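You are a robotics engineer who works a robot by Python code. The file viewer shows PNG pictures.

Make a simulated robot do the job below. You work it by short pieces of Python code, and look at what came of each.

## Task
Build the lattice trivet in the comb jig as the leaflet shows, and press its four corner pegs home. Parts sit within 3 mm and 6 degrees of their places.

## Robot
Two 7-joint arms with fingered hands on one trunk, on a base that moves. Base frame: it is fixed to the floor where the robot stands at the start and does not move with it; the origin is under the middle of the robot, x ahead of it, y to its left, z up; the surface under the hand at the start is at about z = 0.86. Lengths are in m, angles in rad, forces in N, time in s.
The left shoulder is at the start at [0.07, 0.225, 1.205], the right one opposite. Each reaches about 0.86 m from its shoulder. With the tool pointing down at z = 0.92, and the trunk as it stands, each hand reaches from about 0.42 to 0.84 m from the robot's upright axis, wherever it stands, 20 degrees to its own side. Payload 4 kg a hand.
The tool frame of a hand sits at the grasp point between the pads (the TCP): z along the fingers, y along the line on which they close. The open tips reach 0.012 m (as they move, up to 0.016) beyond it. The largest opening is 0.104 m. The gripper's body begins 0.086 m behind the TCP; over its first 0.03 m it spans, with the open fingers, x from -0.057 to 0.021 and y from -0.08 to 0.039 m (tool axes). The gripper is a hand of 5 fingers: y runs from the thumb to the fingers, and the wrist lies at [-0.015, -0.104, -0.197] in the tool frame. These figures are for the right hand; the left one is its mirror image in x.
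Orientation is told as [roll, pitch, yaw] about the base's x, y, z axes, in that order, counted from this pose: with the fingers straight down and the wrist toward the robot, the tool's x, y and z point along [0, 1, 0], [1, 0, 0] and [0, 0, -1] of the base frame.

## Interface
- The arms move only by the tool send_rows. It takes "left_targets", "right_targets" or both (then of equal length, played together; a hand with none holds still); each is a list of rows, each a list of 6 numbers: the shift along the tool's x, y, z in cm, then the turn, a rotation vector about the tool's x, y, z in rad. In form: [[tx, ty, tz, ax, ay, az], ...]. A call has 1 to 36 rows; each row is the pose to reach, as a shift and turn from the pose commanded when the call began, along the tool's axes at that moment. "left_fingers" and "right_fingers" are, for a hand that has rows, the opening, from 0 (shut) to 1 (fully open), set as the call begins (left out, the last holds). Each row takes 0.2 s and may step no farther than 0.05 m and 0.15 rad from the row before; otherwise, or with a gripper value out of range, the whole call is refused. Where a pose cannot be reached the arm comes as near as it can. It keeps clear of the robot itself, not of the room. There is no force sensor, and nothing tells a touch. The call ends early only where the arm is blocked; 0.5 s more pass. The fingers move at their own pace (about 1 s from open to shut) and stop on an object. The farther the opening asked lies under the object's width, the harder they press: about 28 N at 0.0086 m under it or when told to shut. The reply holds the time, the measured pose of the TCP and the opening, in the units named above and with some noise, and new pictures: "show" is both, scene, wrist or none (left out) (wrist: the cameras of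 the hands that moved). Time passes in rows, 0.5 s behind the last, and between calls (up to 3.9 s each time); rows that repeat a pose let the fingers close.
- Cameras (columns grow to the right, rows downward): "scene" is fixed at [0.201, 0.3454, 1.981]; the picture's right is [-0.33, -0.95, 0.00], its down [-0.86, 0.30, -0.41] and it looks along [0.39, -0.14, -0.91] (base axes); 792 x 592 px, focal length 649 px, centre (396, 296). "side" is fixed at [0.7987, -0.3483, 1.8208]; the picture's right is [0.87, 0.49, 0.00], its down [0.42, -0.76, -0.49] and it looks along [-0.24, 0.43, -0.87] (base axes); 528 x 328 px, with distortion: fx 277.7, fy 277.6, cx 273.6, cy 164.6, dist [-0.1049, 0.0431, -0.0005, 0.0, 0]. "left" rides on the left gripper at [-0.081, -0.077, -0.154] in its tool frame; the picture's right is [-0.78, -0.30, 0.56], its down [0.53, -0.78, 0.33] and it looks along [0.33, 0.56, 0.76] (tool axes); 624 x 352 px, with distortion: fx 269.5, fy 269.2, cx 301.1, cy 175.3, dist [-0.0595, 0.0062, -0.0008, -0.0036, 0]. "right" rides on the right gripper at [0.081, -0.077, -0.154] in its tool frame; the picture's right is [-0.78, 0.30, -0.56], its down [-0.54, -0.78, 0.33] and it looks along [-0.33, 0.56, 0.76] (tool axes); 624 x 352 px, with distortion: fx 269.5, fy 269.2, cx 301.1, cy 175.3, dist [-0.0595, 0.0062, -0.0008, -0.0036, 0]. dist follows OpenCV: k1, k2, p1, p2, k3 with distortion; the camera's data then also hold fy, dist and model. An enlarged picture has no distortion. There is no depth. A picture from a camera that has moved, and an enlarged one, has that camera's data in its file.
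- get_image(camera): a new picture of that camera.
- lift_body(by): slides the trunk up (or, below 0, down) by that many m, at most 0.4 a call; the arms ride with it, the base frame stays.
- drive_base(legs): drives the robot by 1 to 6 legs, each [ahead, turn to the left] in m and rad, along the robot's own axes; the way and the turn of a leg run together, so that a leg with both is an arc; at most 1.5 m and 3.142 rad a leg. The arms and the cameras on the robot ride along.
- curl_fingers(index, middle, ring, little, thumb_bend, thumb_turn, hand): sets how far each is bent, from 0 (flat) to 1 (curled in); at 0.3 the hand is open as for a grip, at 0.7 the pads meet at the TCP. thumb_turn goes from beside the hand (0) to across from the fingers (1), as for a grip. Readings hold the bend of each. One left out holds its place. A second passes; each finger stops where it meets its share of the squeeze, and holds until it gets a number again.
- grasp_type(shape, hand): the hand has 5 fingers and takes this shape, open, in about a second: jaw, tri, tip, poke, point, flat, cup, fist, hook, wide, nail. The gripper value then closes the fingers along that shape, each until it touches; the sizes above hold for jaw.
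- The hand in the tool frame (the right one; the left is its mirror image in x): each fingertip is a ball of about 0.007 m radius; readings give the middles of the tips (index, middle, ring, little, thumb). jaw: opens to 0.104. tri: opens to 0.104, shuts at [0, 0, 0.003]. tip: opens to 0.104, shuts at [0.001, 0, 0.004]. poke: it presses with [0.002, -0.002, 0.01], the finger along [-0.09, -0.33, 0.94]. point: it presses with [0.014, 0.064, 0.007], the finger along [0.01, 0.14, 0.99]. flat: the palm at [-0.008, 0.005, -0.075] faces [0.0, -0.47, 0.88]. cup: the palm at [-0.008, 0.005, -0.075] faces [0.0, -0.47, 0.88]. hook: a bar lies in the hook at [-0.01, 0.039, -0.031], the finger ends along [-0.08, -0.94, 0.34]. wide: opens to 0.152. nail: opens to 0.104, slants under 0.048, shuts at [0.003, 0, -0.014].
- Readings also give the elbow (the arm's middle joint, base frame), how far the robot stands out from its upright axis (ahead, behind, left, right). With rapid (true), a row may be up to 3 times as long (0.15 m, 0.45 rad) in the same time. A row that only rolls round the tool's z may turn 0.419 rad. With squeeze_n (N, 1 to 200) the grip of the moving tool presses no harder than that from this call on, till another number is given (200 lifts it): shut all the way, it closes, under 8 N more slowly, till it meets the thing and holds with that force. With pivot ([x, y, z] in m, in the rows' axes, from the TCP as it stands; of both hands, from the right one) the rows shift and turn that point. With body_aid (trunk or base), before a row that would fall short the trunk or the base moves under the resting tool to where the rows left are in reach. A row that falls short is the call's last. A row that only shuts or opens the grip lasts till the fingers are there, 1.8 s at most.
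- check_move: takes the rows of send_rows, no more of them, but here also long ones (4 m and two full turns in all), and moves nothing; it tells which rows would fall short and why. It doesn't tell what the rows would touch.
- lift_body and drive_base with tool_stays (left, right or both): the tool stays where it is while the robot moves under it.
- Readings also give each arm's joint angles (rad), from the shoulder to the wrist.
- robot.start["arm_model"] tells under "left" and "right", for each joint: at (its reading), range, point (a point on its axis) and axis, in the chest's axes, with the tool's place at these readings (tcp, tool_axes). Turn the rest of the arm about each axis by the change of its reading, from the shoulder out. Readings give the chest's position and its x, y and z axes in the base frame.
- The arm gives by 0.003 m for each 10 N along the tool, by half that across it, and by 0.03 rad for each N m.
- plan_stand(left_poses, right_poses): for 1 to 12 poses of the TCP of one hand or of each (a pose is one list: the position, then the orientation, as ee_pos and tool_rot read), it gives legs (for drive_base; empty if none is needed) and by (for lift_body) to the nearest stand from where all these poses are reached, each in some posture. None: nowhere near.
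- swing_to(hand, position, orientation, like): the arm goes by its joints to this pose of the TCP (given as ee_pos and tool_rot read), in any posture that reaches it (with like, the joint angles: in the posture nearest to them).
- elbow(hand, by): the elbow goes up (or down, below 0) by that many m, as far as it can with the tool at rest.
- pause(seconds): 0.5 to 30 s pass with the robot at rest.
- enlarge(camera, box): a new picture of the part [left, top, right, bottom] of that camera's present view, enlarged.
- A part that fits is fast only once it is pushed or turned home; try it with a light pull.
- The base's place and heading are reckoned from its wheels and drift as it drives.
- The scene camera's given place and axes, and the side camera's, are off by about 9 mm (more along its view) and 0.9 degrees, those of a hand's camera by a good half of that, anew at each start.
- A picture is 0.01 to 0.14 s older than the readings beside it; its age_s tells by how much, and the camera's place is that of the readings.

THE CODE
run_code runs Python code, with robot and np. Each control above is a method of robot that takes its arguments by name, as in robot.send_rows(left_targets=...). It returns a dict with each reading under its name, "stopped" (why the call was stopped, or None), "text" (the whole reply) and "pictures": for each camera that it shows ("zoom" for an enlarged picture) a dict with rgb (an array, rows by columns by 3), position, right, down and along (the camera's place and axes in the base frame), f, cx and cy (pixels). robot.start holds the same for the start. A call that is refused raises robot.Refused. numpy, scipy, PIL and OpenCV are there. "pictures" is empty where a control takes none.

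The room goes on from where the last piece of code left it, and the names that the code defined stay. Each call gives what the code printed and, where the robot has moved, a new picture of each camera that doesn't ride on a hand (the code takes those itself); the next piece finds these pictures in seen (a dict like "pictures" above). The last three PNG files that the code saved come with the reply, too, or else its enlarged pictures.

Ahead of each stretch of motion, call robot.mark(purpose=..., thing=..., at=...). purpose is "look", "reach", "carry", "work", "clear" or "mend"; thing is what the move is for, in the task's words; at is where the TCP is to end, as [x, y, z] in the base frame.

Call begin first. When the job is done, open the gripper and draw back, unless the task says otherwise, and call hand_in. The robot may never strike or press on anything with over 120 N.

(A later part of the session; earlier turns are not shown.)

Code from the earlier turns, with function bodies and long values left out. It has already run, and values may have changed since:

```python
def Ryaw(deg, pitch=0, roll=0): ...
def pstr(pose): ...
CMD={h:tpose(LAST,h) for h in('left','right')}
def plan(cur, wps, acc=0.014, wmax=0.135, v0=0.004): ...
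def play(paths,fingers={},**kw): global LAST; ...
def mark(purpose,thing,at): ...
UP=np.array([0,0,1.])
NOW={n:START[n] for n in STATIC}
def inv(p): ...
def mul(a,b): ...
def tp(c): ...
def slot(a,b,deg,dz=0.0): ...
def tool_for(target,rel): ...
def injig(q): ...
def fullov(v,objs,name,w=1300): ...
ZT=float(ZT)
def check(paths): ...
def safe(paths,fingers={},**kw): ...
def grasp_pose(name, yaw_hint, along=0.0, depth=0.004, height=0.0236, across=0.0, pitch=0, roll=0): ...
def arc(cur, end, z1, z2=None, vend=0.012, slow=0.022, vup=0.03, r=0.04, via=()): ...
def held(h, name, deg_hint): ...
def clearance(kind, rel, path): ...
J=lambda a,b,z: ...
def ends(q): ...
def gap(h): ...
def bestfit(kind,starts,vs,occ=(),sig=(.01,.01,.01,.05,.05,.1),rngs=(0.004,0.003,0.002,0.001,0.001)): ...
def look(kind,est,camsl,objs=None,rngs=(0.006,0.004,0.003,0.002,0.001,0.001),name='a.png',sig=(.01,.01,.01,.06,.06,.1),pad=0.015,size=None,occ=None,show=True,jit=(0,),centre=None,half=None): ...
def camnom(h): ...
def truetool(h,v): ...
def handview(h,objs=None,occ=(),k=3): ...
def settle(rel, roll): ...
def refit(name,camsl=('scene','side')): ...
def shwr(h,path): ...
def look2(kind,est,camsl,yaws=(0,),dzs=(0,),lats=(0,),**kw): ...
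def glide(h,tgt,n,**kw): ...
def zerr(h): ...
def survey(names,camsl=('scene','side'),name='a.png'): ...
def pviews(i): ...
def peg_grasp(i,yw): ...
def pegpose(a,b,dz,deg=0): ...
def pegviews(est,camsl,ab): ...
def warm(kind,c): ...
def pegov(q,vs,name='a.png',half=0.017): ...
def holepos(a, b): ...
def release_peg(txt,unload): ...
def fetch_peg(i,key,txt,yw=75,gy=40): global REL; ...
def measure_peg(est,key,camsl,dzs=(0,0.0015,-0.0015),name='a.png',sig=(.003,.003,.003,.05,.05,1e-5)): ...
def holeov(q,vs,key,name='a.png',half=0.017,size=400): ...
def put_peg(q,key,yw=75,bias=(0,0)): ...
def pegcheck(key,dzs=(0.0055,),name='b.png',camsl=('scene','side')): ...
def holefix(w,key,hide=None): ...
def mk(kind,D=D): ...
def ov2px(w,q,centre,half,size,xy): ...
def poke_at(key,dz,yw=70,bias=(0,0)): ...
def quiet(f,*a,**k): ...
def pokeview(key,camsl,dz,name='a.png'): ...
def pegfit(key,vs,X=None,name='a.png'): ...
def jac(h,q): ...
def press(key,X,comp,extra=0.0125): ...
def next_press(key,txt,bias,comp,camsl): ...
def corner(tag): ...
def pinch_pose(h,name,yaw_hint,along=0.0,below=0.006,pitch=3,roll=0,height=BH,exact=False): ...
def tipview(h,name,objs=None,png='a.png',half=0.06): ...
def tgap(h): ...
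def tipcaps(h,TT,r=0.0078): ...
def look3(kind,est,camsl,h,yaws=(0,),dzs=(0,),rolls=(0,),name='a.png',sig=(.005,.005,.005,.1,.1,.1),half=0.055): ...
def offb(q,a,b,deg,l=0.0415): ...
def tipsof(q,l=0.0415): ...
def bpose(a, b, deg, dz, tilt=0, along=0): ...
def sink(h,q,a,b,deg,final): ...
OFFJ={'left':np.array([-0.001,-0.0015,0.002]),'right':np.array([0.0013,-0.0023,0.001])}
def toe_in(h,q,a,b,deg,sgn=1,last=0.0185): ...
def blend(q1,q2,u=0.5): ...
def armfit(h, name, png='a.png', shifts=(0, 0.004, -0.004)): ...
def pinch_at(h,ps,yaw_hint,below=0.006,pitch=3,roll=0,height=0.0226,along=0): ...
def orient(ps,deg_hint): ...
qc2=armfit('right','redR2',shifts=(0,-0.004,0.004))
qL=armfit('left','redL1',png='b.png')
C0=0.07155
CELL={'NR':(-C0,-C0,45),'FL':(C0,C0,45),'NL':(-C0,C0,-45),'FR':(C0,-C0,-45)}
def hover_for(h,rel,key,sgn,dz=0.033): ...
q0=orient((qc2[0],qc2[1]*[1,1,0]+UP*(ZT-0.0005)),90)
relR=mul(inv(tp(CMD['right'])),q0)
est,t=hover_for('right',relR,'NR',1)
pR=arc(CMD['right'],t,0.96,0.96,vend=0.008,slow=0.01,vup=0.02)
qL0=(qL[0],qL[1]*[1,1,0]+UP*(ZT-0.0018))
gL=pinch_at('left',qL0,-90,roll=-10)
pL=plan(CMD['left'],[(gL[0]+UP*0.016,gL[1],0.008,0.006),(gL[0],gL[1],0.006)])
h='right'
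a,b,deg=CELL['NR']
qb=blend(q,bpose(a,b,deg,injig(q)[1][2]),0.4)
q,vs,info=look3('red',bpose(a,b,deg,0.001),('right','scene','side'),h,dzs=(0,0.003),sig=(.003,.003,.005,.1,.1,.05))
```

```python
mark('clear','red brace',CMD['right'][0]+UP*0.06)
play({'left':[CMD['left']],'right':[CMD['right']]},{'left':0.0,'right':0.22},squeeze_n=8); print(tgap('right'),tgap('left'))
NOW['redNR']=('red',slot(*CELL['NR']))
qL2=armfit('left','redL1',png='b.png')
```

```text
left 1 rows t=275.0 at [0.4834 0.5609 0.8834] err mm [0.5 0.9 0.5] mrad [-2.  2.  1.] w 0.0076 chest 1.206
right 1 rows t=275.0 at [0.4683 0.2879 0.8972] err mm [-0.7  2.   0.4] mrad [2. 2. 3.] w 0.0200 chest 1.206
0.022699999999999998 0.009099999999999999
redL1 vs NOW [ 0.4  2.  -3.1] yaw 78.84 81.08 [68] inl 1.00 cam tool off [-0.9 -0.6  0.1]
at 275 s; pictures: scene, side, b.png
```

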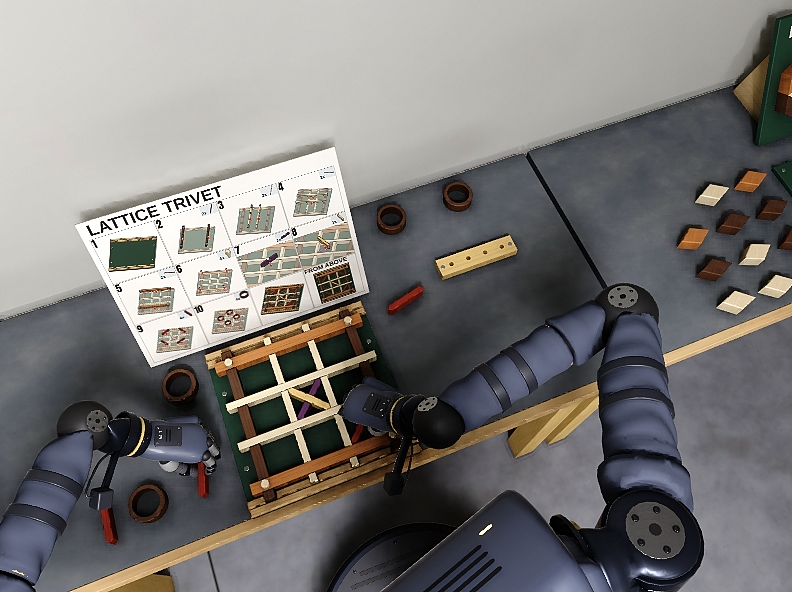

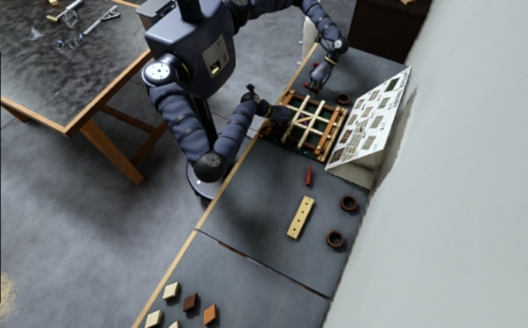

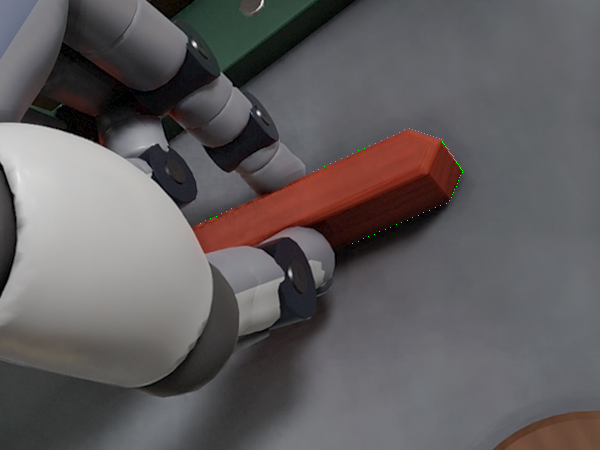

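```python
OFFJ={'left':np.array([-0.0007,0.0007,0.001]),'right':np.array([0.0013,-0.0007,0.0005])}
NOW.pop('redL1')
q0=orient((qL2[0],qL2[1]*[1,1,0]+UP*(ZT-0.0018)),-90); relL=mul(inv(tp(CMD['left'])),q0)
est,t=hover_for('left',relL,'NL',-1)
pL=arc(CMD['left'],t,0.96,0.96,vend=0.008,slow=0.01,vup=0.02)
tR=pinch_pose('right','redR1',10,0,0.006,3,0); hovR=(tR[0]+UP*0.028,tR[1])
pR=arc(CMD['right'],hovR,0.965,0.96,vend=0.02,slow=0,vup=0.022)
print(len(pL),len(pR),shwr('left',pL),shwr('right',pR))
mark('carry','red brace',t[0]-UP*0.032)
r=safe({'right':pR,'left':pL},{'right':0.30})
q,vs,info=look3('red',est,('left','scene','side'),'left',yaws=(0,-3,3),rolls=(0,4,-4)); tipsof(q); print(tgap('left'))
qR=armfit('right','redR1',png='b.png')
vs=survey(['redNR'],name='c.png')
```

```text
14 12 (np.float64(0.287), np.float64(0.451)) (np.float64(0.288), np.float64(0.427))
right 14 rows t=278.3 at [0.6686 0.1365 0.9136] err mm [-1.3  1.1  0.6] mrad [2. 1. 7.] w 0.0303 chest 1.210
left 14 rows t=278.3 at [0.4655 0.4268 0.9288] err mm [-0.3 -0.3  0.5] mrad [-1.  2. -2.] w 0.0055 chest 1.210
tool off [ 0.1 -0.8  0.6]
red in jig (-0.0723 0.0689 0.0322) yaw -44.72 lengthtilt -5.01 roll -1.12 [66, 69, 94] inl 0.98 sd [0.1 0.1 0.1 5.3 6.3 2.5] | expected (-0.0730 0.0701 0.0330) yaw -45.00 lengthtilt -4.80 roll 0.00
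tips [[-101.4, 39.7, 37.1], [-100.4, 41.2, 57.2], [-43.2, 98.4, 29.8], [-42.2, 99.9, 49.9]]
0.0060999999999999995
redR1 vs NOW [ 0.8 -0.  -0.5] yaw 16.4 16.76 [80] inl 1.00 cam tool off [ 0.8 -1.3  0.3]
redNR   (-0.0715 -0.0710 0.0010) yaw 44.21 lengthtilt -0.65 roll -0.19 [101, 45] inl 0.81
at 278 s; pictures: scene, side, a.png, b.png, c.png
```

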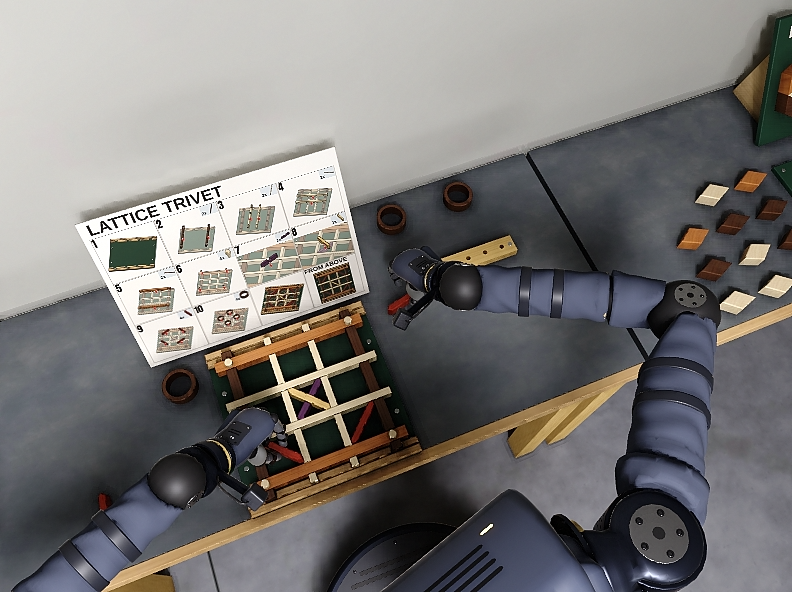

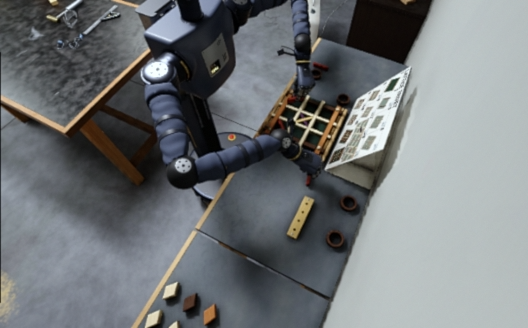

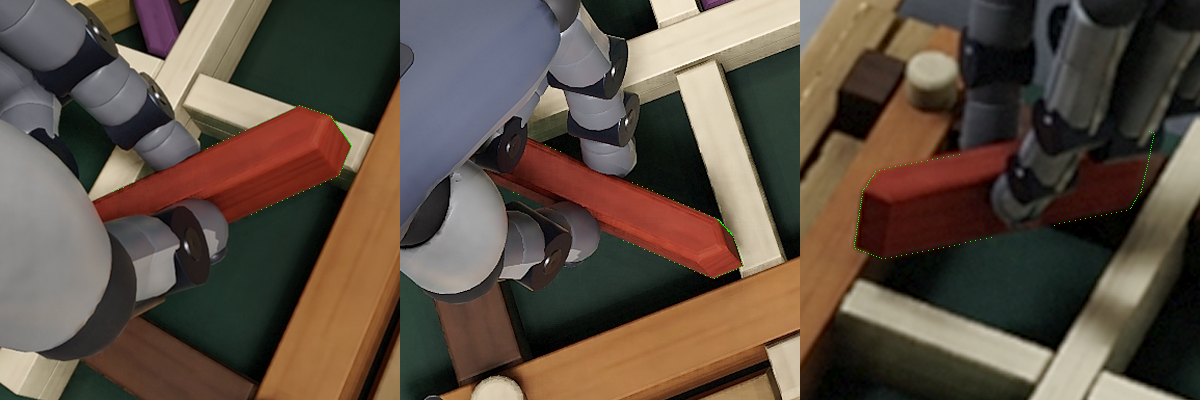

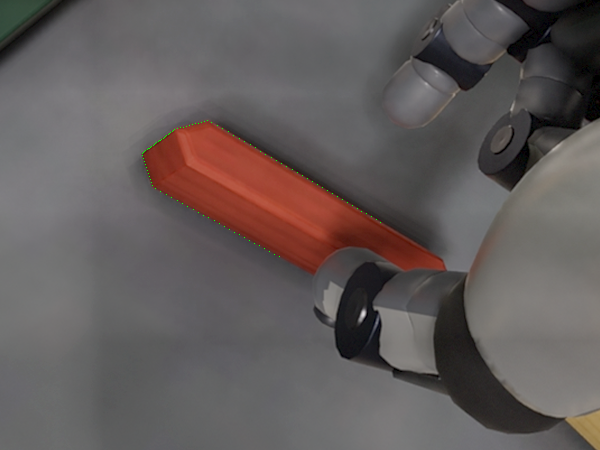

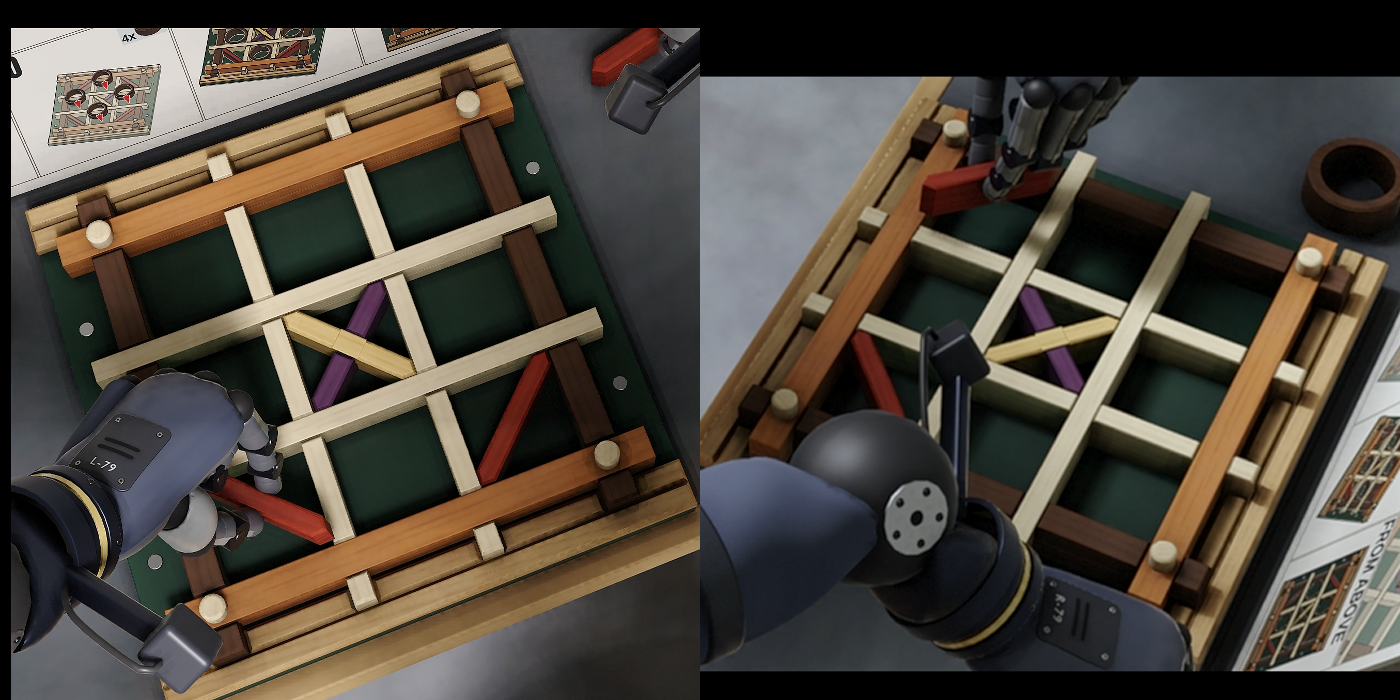

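```python
h='left'; a,b,deg=CELL['NL']
r=toe_in(h,q,a,b,deg,-1,0.0175); print(zerr(h),tgap(h))
q,vs,info=look3('red',bpose(a,b,deg,0.0175),('left','scene','side'),h,dzs=(0,0.003),rolls=(0,3,-3)); tipsof(q)
```

```text
left 7 rows t=280.3 at [0.4666 0.4291 0.914 ] err mm [0.9 0.8 0.3] mrad [ 1.  4. -2.] w 0.0061 chest 1.210
0.0002909394553065603 0.007499999999999998
tool off [0.2 0.  2. ]
red in jig (-0.0705 0.0738 0.0200) yaw -45.09 lengthtilt 5.81 roll 0.79 [57, 55, 69] inl 0.90 sd [0.1 0.1 0.2 6.5 8.9 3.3] | expected (-0.0715 0.0716 0.0175) yaw -45.00 lengthtilt 0.00 roll 0.00
tips [[-99.8, 44.5, 17.0], [-101.1, 42.9, 37.1], [-41.3, 102.8, 25.4], [-42.6, 101.2, 45.5]]
at 280 s; pictures: scene, side, a.png
```

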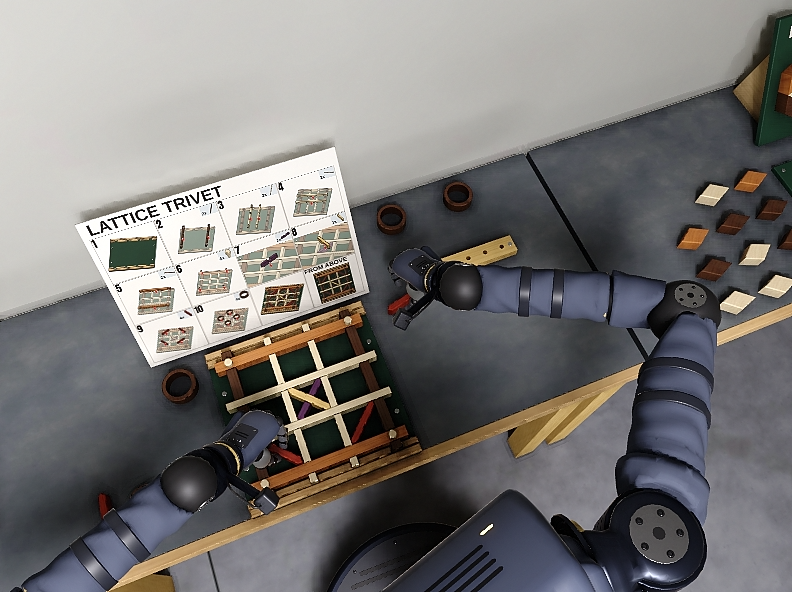

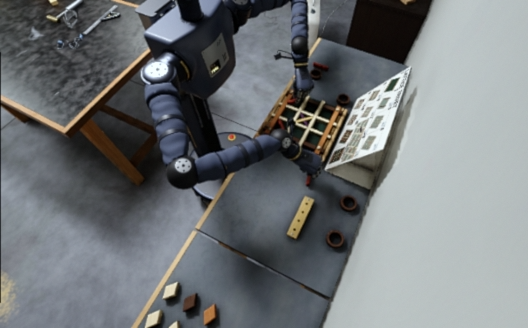

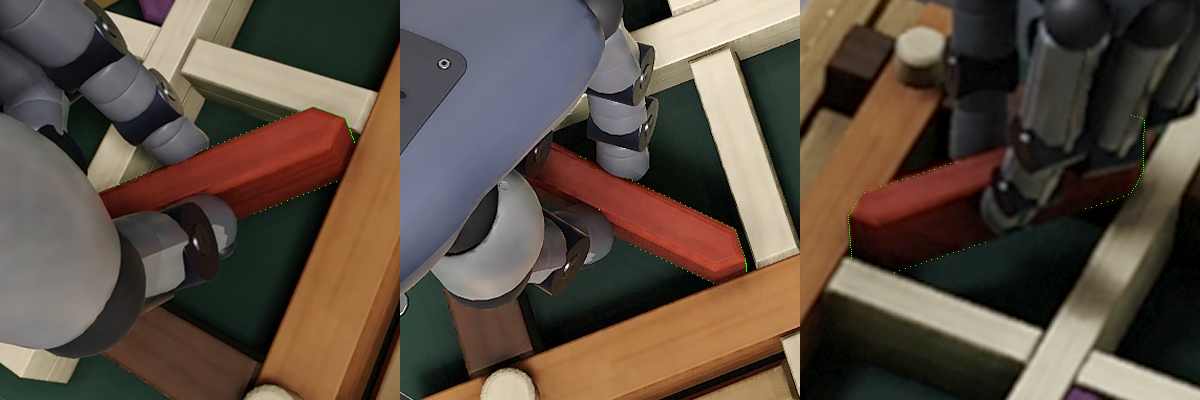

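```python
h='left'; a,b,deg=CELL['NL']
mark('mend','red brace',CMD[h][0]-UP*0.016)
rel=mul(inv(tp(CMD[h])),(q[0],q[1]-UP*0.001))
seq=[(q[0],q[1]+UP*0.0025),bpose(a,b,deg,0.0232,5.0,0.0006),bpose(a,b,deg,0.0232,4.5,-0.0005)]
r=play({h:[tool_for(s,rel) for s in seq]})
q,vs,info=look3('red',seq[-1],('left','scene','side'),h,rolls=(0,3,-3)); tipsof(q)
```

```text
left 3 rows t=281.1 at [0.4634 0.4277 0.918 ] err mm [-1.1  1.5  0. ] mrad [ 2. -3. -3.] w 0.0061 chest 1.210
tool off [0.1 0.1 1.8]
red in jig (-0.0728 0.0700 0.0229) yaw -45.12 lengthtilt -0.73 roll -0.06 [68, 63, 91] inl 0.90 sd [0.1 0.1 0.1 5.4 6.6 3.3] | expected (-0.0719 0.0712 0.0232) yaw -45.00 lengthtilt 4.50 roll 0.00
tips [[-102.2, 40.7, 24.7], [-102.0, 40.9, 44.9], [-43.4, 99.2, 23.6], [-43.2, 99.4, 43.8]]
at 281 s; pictures: scene, side, a.png
```

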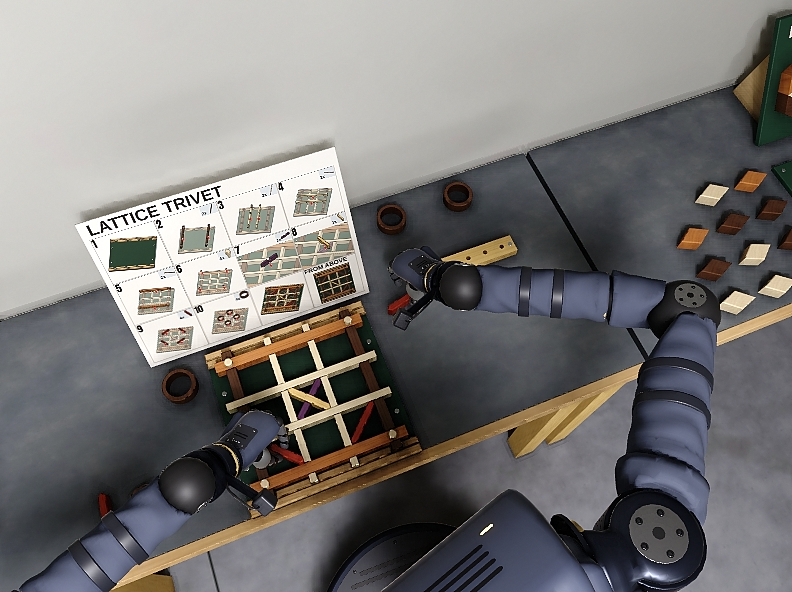

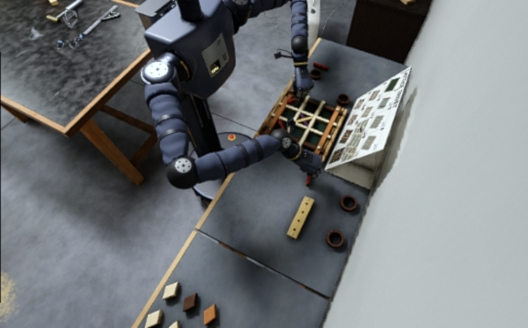

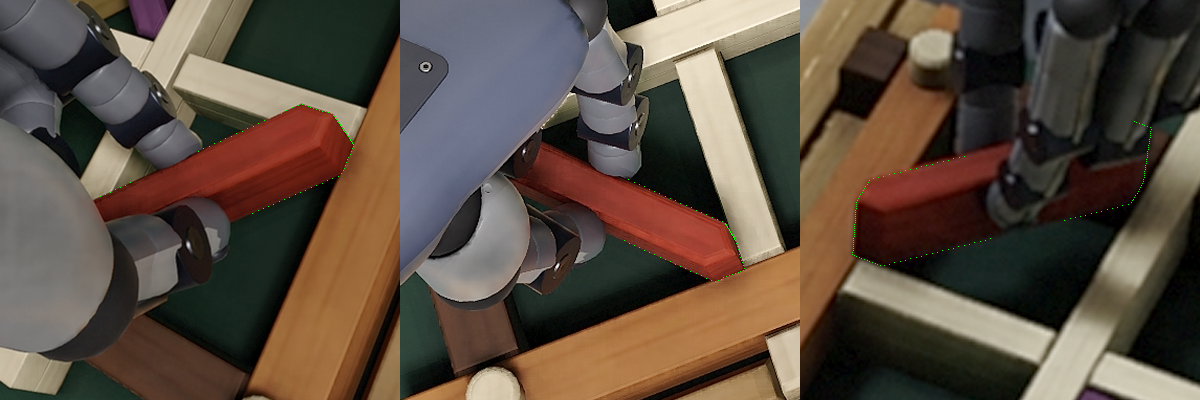

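```python
rel=mul(inv(tp(CMD[h])),q)
seq=[bpose(a,b,deg,0.0234,-3.0,-0.0010),bpose(a,b,deg,0.0232,-4.0,0.0004)]
r=play({h:[tool_for(s,rel) for s in seq]})
q,vs,info=look3('red',seq[-1],('left','scene','side'),h,rolls=(0,3,-3)); tipsof(q)
```

```text
left 2 rows t=281.9 at [0.4675 0.4302 0.9189] err mm [0.8 1.3 0.8] mrad [-0. -3.  1.] w 0.0061 chest 1.210
tool off [ 0.5 -0.5  1.6]
red in jig (-0.0710 0.0712 0.0232) yaw -44.70 lengthtilt -4.13 roll -0.10 [70, 70, 80] inl 0.90 sd [0.1 0.1 0.1 5.5 6.5 2.8] | expected (-0.0713 0.0718 0.0232) yaw -45.00 lengthtilt -4.00 roll 0.00
tips [[-100.0, 41.9, 27.4], [-99.0, 42.9, 47.5], [-41.8, 100.7, 21.4], [-40.8, 101.8, 41.5]]
at 282 s; pictures: scene, side, a.png
```

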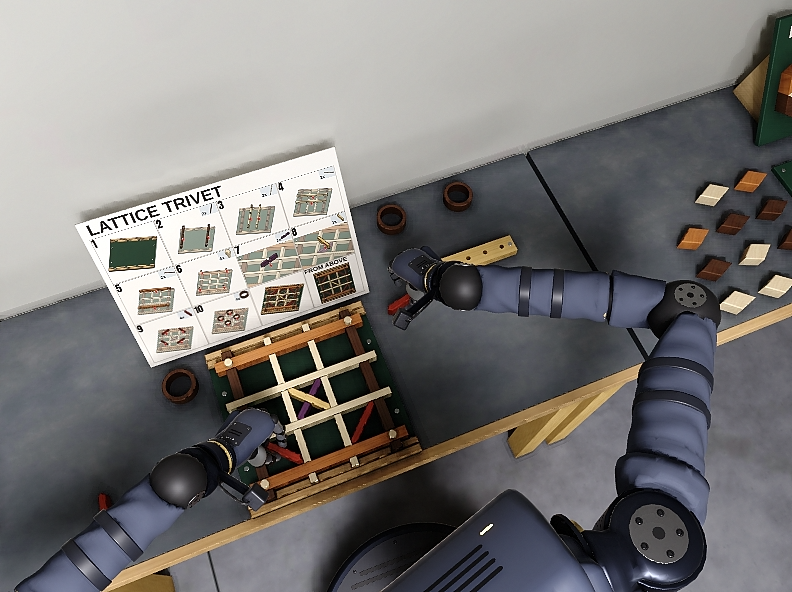

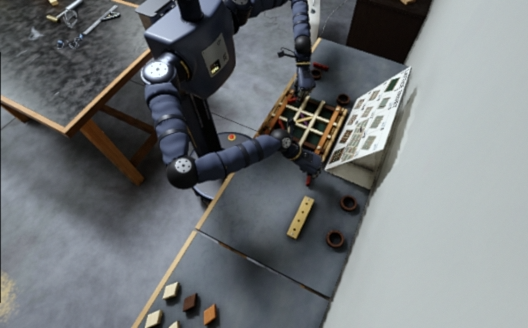

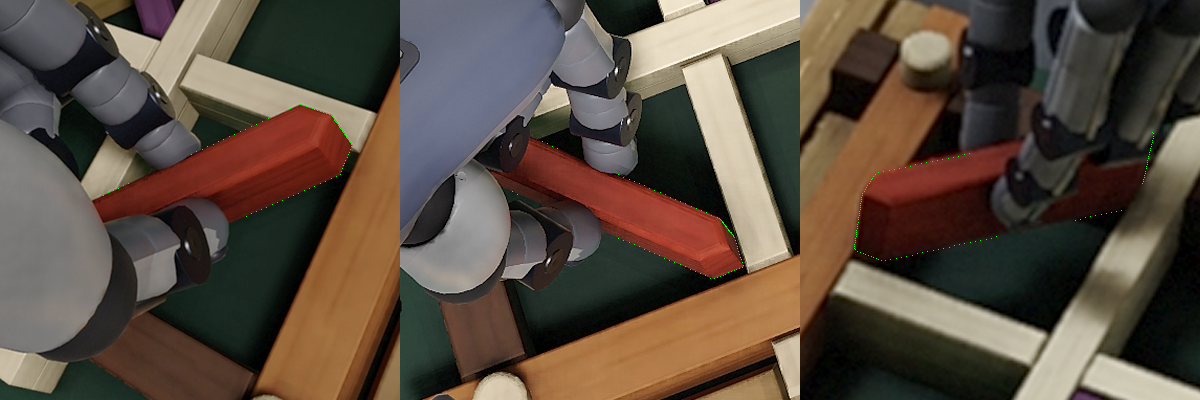

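```python
def level_in(h,q,a,b,deg,sgn,last=0.0175):
    rel=mul(inv(tp(CMD[h])),q)
    return play({h:[tool_for(bpose(a,b,deg,dz,tl*sgn,al*sgn),rel) for dz,tl,al in [(0.0218,2.4,-0.0003),(0.0203,0.7,-0.0002),(last,0,0)]]})
mark('carry','red brace',CMD[h][0]-UP*0.022)
r=level_in(h,blend(q,seq[-1],0.3),a,b,deg,-1); print(zerr(h))
q,vs,info=look3('red',bpose(a,b,deg,0.0175),('left','scene','side'),h,dzs=(0,0.003),rolls=(0,3,-3)); tipsof(q)
```

```text
left 3 rows t=282.8 at [0.4643 0.4289 0.9134] err mm [-1.   0.9  0.8] mrad [-1.  3.  7.] w 0.0063 chest 1.210
0.0008244607857504915
tool off [0.  0.1 2. ]
red in jig (-0.0720 0.0719 0.0187) yaw -44.77 lengthtilt 0.68 roll -0.08 [53, 53, 63] inl 0.91 sd [0.2 0.1 0.2 6.6 8.8 4.2] | expected (-0.0715 0.0716 0.0175) yaw -45.00 lengthtilt 0.00 roll 0.00
tips [[-101.3, 42.4, 19.4], [-101.5, 42.3, 39.6], [-42.8, 101.4, 20.3], [-43.0, 101.2, 40.5]]
at 283 s; pictures: scene, side, a.png
```

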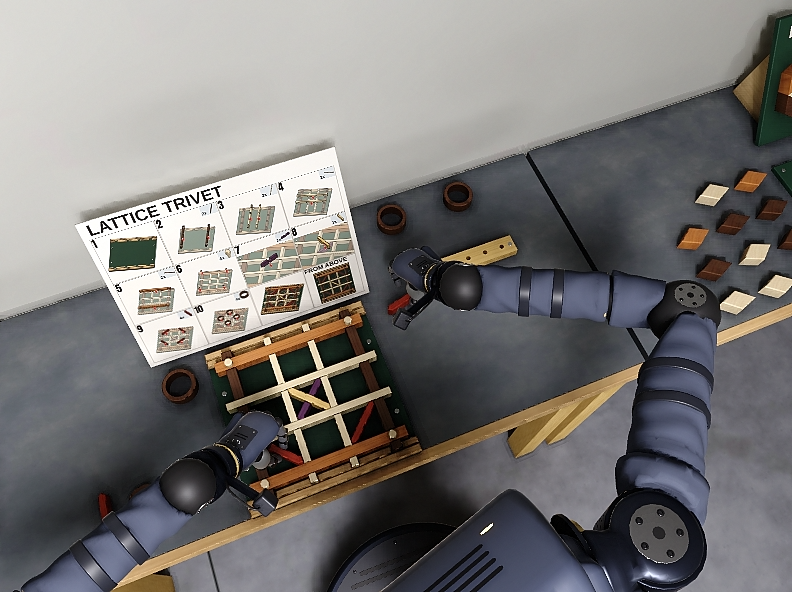

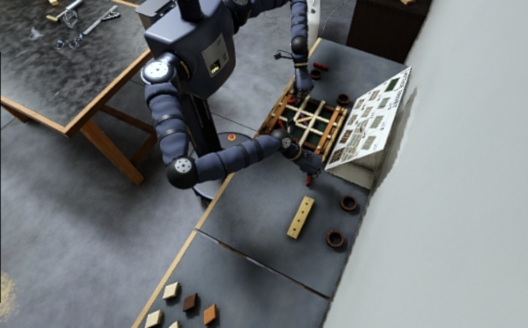

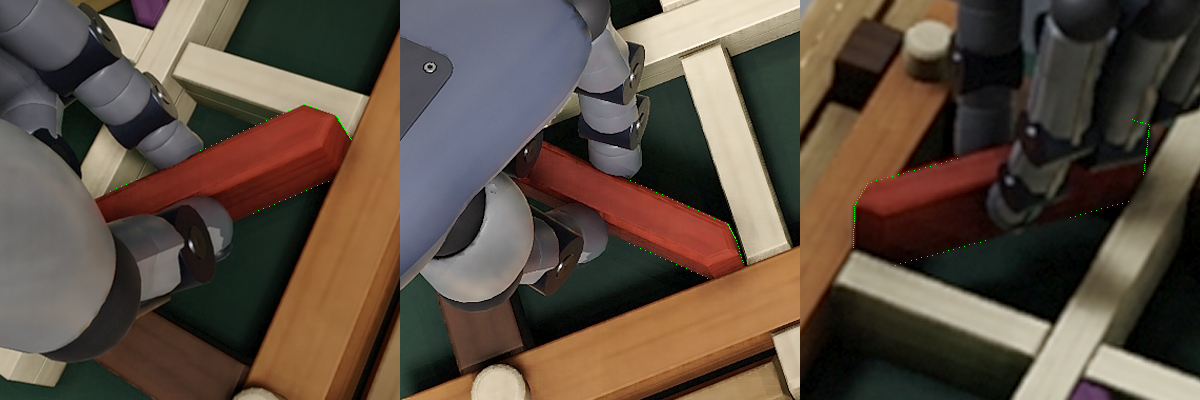

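```python
def sinkpath(h,q,a,b,deg,final):
    rel=mul(inv(tp(CMD[h])),q); z0=injig(q)[1][2]
    return plan(CMD[h],[(*tool_for(bpose(a,b,deg,z0-0.002,0,0.0001),rel),0.002,0.001),(*tool_for(bpose(a,b,deg,final,0,0.0001),rel),0.004)])
h='left'; a,b,deg=CELL['NL']
qb=blend(q,bpose(a,b,deg,injig(q)[1][2]),0.3)
qR0=(qR[0],qR[1]*[1,1,0]+UP*(ZT-0.0005)); gR=pinch_at('right',qR0,10)
pR=plan(CMD['right'],[(gR[0]+UP*0.016,gR[1],0.008,0.006),(gR[0],gR[1],0.006)])
r=safe({'left':sinkpath(h,qb,a,b,deg,0.0012),'right':pR}); print(zerr(h),tgap(h))
q,vs,info=look3('red',bpose(a,b,deg,0.001),('left','scene','side'),h,dzs=(0,0.003),sig=(.003,.003,.005,.03,.03,.05)); tipsof(q)
```

```text
left 5 rows t=284.3 at [0.4647 0.4277 0.8956] err mm [-1.2 -0.2  0.5] mrad [ 2. -2. -1.] w 0.0065 chest 1.210
right 5 rows t=284.3 at [0.6695 0.1363 0.8849] err mm [-1.1  0.9  0.6] mrad [ 2. -0.  2.] w 0.0303 chest 1.210
0.0004899717479278642 0.0083
tool off [-0.4 -0.   2. ]
red in jig (-0.0731 0.0713 0.0019) yaw -43.50 lengthtilt 0.19 roll 0.23 [35, 27, 21] inl 0.95 sd [ 0.2  0.3  0.4 12.9 13.7  7.6] | expected (-0.0715 0.0716 0.0010) yaw -45.00 lengthtilt 0.00 roll 0.00
tips [[-101.7, 41.2, 3.0], [-101.7, 41.1, 23.2], [-44.5, 101.4, 3.3], [-44.5, 101.3, 23.5]]
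at 284 s; pictures: scene, side, a.png
```

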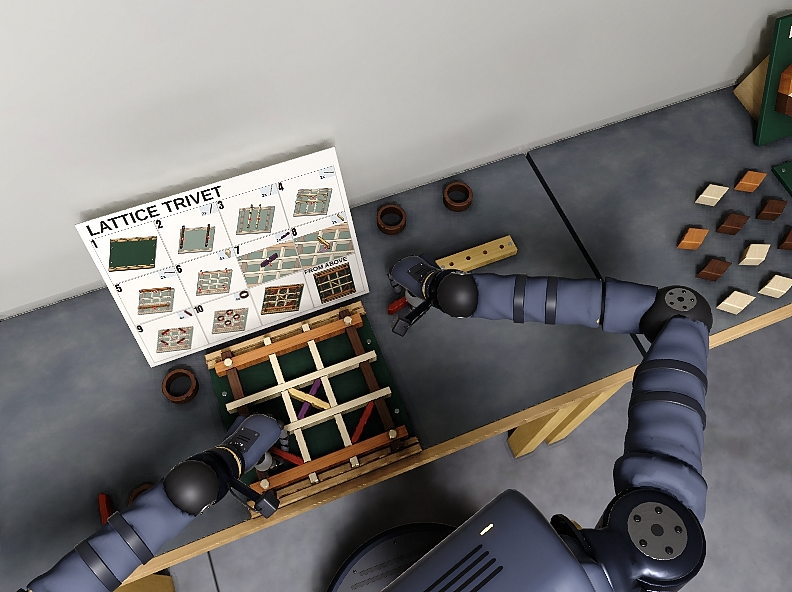

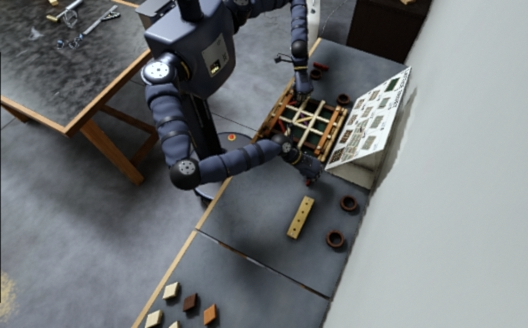

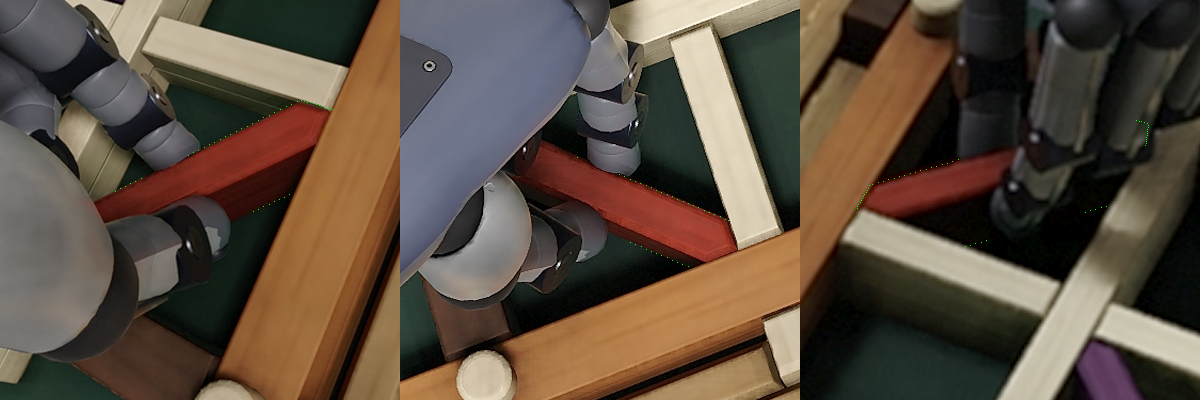

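```python
mark('clear','red brace',CMD['left'][0]+UP*0.06)
play({'left':[CMD['left']],'right':[CMD['right']]},{'left':0.24,'right':0.0},squeeze_n=8); print(tgap('right'),tgap('left'))
NOW['redNL']=('red',slot(*CELL['NL']))
qR2=armfit('right','redR1',png='b.png')
NOW['redL2']=('red',refit('redL2',('side',))) if False else NOW['redL2']
print(pstr(NOW['redL2'][1]),pstr(NOW['ringLN'][1]))
```

```text
left 1 rows t=286.0 at [0.465  0.4281 0.8956] err mm [-0.9  0.2  0.5] mrad [ 3. -4. -1.] w 0.0240 chest 1.210
right 1 rows t=286.0 at [0.6696 0.1363 0.8851] err mm [-1.   0.9  0.8] mrad [ 2. -0.  2.] w 0.0078 chest 1.210
0.007899999999999999 0.027200000000000002
redR1 vs NOW [2.3 1.1 1.6] yaw 19.7 16.76 [69] inl 0.68 cam tool off [ 0.3 -0.4  1.4]
(0.4588 0.7199 0.8648) yaw 91.55 lengthtilt 0.00 roll 0.00 (0.4608 0.6547 0.8646) yaw 0.90 lengthtilt 0.00 roll 0.00
at 286 s; pictures: scene, side, b.png
```

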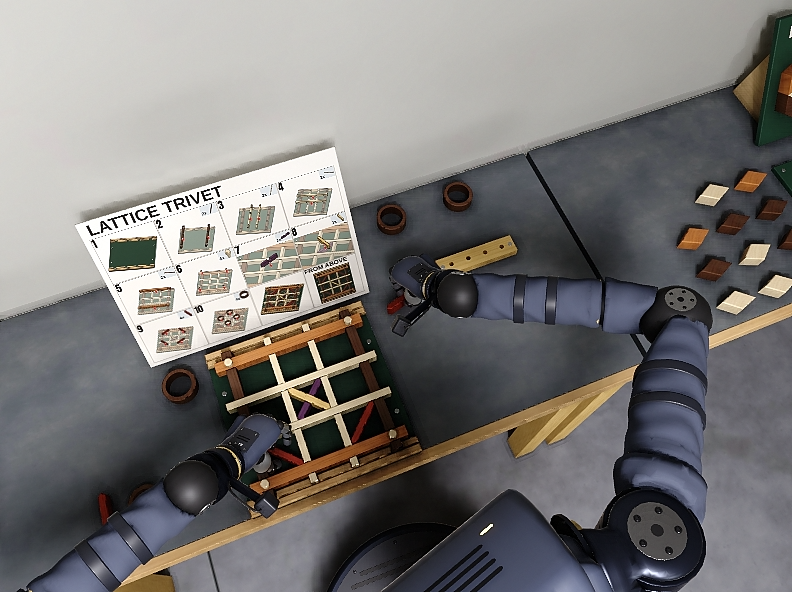

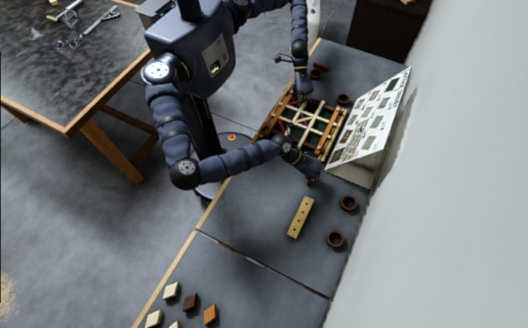

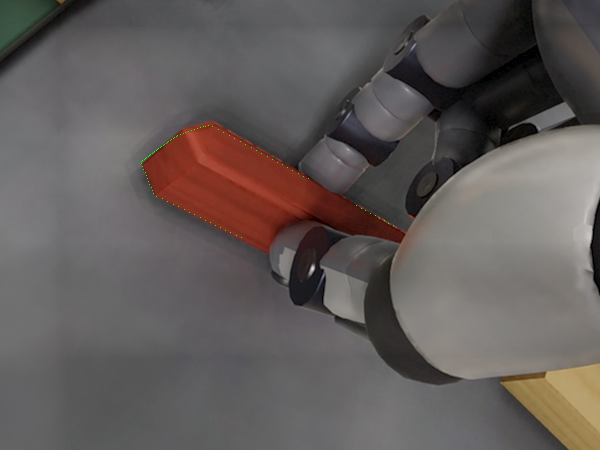

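```python
NOW.pop('redR1')
q0=orient((qR2[0],qR2[1]*[1,1,0]+UP*(ZT)),10); q0=(q0[0],q0[1]-[0.001,0.0005,0]); relR=mul(inv(tp(CMD['right'])),q0)
est,t=hover_for('right',relR,'FL',1,0.034)
pR=arc(CMD['right'],t,0.962,0.96,vend=0.008,slow=0.01,vup=0.02,via=[(np.array([0.60,0.28,0.962]),Ryaw(32,3,2),0.045,0.06)])
tL=pinch_pose('left','redL2',-90,0,0.006,3,-3); hovL=(tL[0]+UP*0.028,tL[1])
pL=arc(CMD['left'],hovL,0.965,0.96,vend=0.02,slow=0,vup=0.022)
print(len(pL),len(pR),shwr('left',pL),shwr('right',pR),clearance('red',relR,pR))
mark('carry','red brace',t[0]-UP*0.033)
r=safe({'right':pR,'left':pL})
q,vs,info=look3('red',est,('right','scene','side'),'right',yaws=(0,-3,3),rolls=(0,5,-5)); tipsof(q); print(tgap('right'))
qL=armfit('left','redL2',png='b.png')
vs=survey(['redNL'],name='c.png')
```

```text
13 14 (np.float64(0.282), np.float64(0.488)) (np.float64(0.402), np.float64(0.498)) 0.037578822797538824
right 14 rows t=289.9 at [0.606  0.4341 0.9304] err mm [0.3 0.2 1. ] mrad [2. 2. 2.] w 0.0078 chest 1.207
left 14 rows t=289.9 at [0.4605 0.7195 0.9131] err mm [0.8 0.3 0.1] mrad [ 1.  1. -2.] w 0.0240 chest 1.207
tool off [-0.  -1.7 -0. ]
red in jig (0.0699 0.0724 0.0331) yaw 44.29 lengthtilt 5.23 roll 6.88 [66, 34, 65] inl 0.99 sd [0.3 0.2 0.2 9.5 9.5 5.5] | expected (0.0701 0.0730 0.0340) yaw 45.00 lengthtilt 4.80 roll 0.00
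tips [[99.0, 42.8, 30.5], [102.0, 43.2, 50.5], [41.2, 102.0, 38.1], [44.3, 102.4, 58.1]]
0.007899999999999999
redL2 vs NOW [-1.3  3.1 -1. ] yaw 91.84 91.55 [76] inl 1.00 cam tool off [ 0.6  0.1 -0. ]
redNL   (-0.0720 0.0717 -0.0005) yaw -44.89 lengthtilt -0.18 roll 0.00 [78, 0] inl 0.99
at 290 s; pictures: scene, side, a.png, b.png, c.png
```

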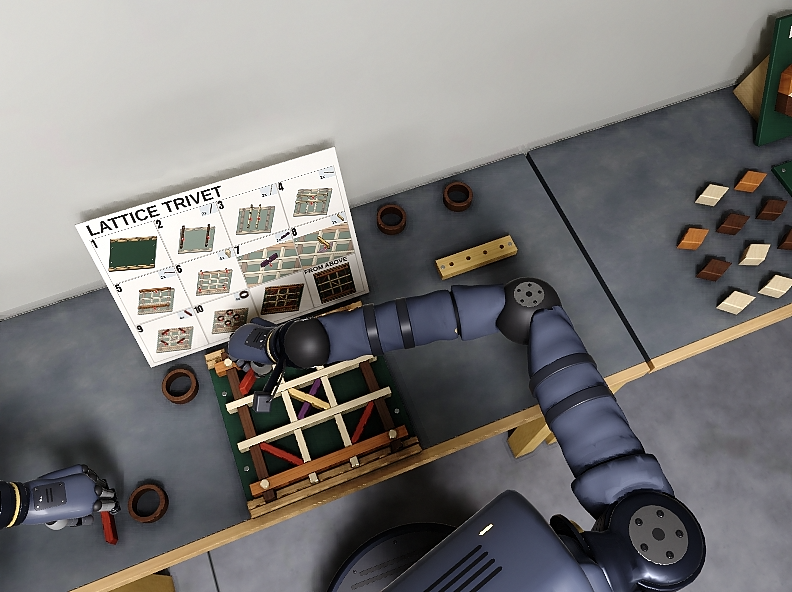

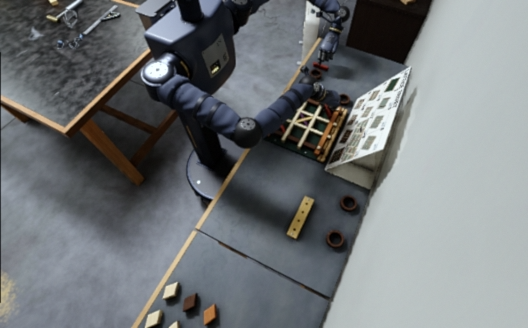

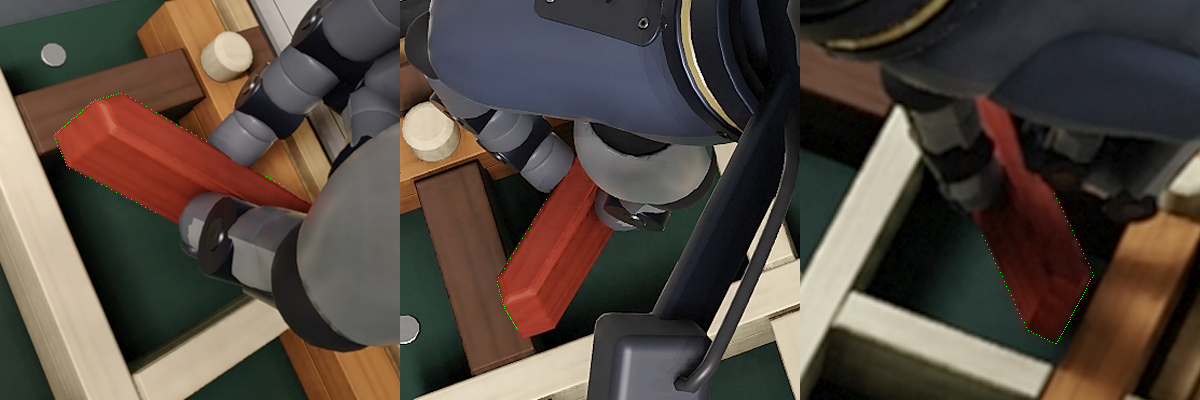

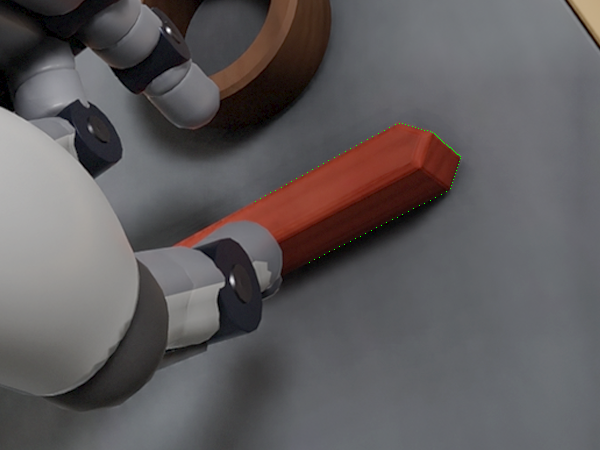

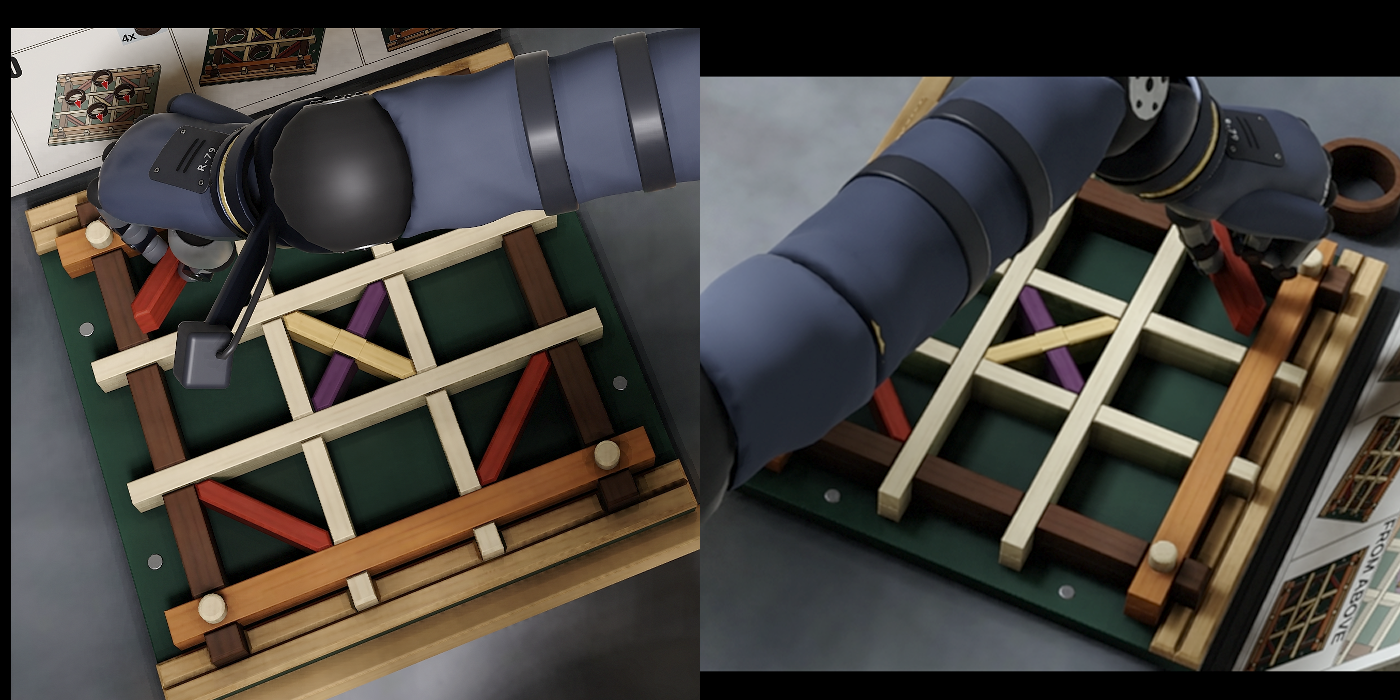

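```python
def toe(h,q,a,b,deg,sgn):
    rel=mul(inv(tp(CMD[h])),q); first=blend(q,bpose(a,b,deg,0.0300,4.8*sgn,0.0022*sgn),0.6)
    seq=[first]+[bpose(a,b,deg,dz,tl*sgn,al*sgn) for dz,tl,al in[(0.0290,4.8,0.0022),(0.0260,4.8,0.0020),(0.0238,4.6,0.0014)]]
    play({h:[tool_for(s,rel) for s in seq]}); return seq[-1]
def heel(h,q,a,b,deg,sgn,last=0.0175):
    rel=mul(inv(tp(CMD[h])),q)
    return play({h:[tool_for(bpose(a,b,deg,dz,tl*sgn,al*sgn),rel) for dz,tl,al in [(0.0234,4.4,-0.0004),(0.0218,2.4,-0.0004),(0.0203,0.7,-0.0002),(last,0,0)]]})
h='right'; a,b,deg=CELL['FL']
e=toe(h,q,a,b,deg,1); print(zerr(h))
q,vs,info=look3('red',e,('right','scene','side'),h,rolls=(0,3,-3)); tipsof(q)
```

```text
right 4 rows t=291.2 at [0.6039 0.4324 0.9193] err mm [-0.6 -0.1 -0.7] mrad [-1.  6. -0.] w 0.0087 chest 1.207
-0.0007086414520314221
tool off [ 0.2 -2.1 -0.1]
red in jig (0.0701 0.0720 0.0246) yaw 43.52 lengthtilt 4.90 roll 0.25 [66, 61, 54] inl 0.98 sd [0.2 0.2 0.2 7.8 8.1 4.1] | expected (0.0706 0.0725 0.0238) yaw 45.00 lengthtilt 4.60 roll -0.00
tips [[98.6, 42.0, 22.2], [99.9, 40.8, 42.3], [41.7, 101.9, 29.3], [43.0, 100.8, 49.4]]
at 291 s; pictures: scene, side, a.png
```

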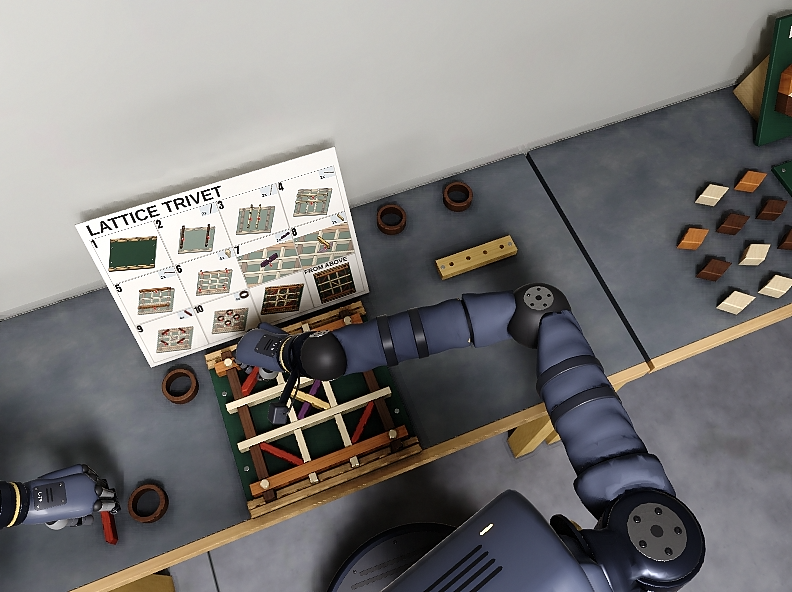

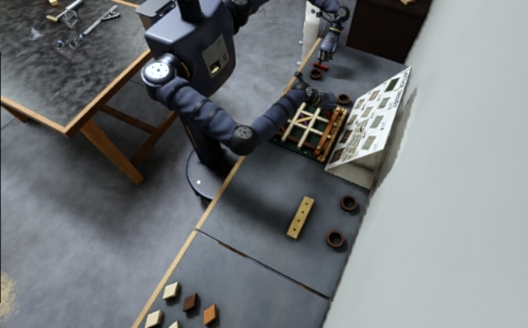

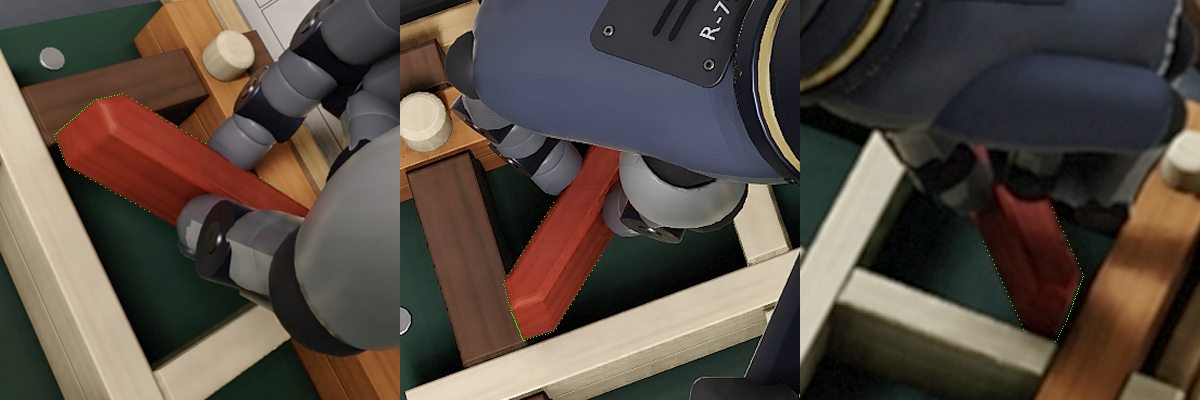

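```python
r=heel(h,blend(q,e,0.15),a,b,deg,1); print(zerr(h))
q,vs,info=look3('red',bpose(a,b,deg,0.0175),('right','scene','side'),h,dzs=(0,0.003),rolls=(0,3,-3)); tipsof(q)
```

```text
right 4 rows t=292.4 at [0.6048 0.4331 0.912 ] err mm [ 0.1  0.1 -1.1] mrad [3. 2. 3.] w 0.0088 chest 1.207
-0.001067841230090516
tool off [ 1.2 -1.7  0. ]
red in jig (0.0725 0.0726 0.0163) yaw 45.54 lengthtilt 2.14 roll 0.17 [53, 47, 39] inl 0.99 sd [ 0.3  0.2  0.2  9.3 10.1  6. ] | expected (0.0716 0.0715 0.0175) yaw 45.00 lengthtilt 0.00 roll 0.00
tips [[102.1, 43.6, 16.0], [102.7, 43.1, 36.2], [42.9, 101.7, 19.1], [43.5, 101.2, 39.3]]
at 292 s; pictures: scene, side, a.png
```

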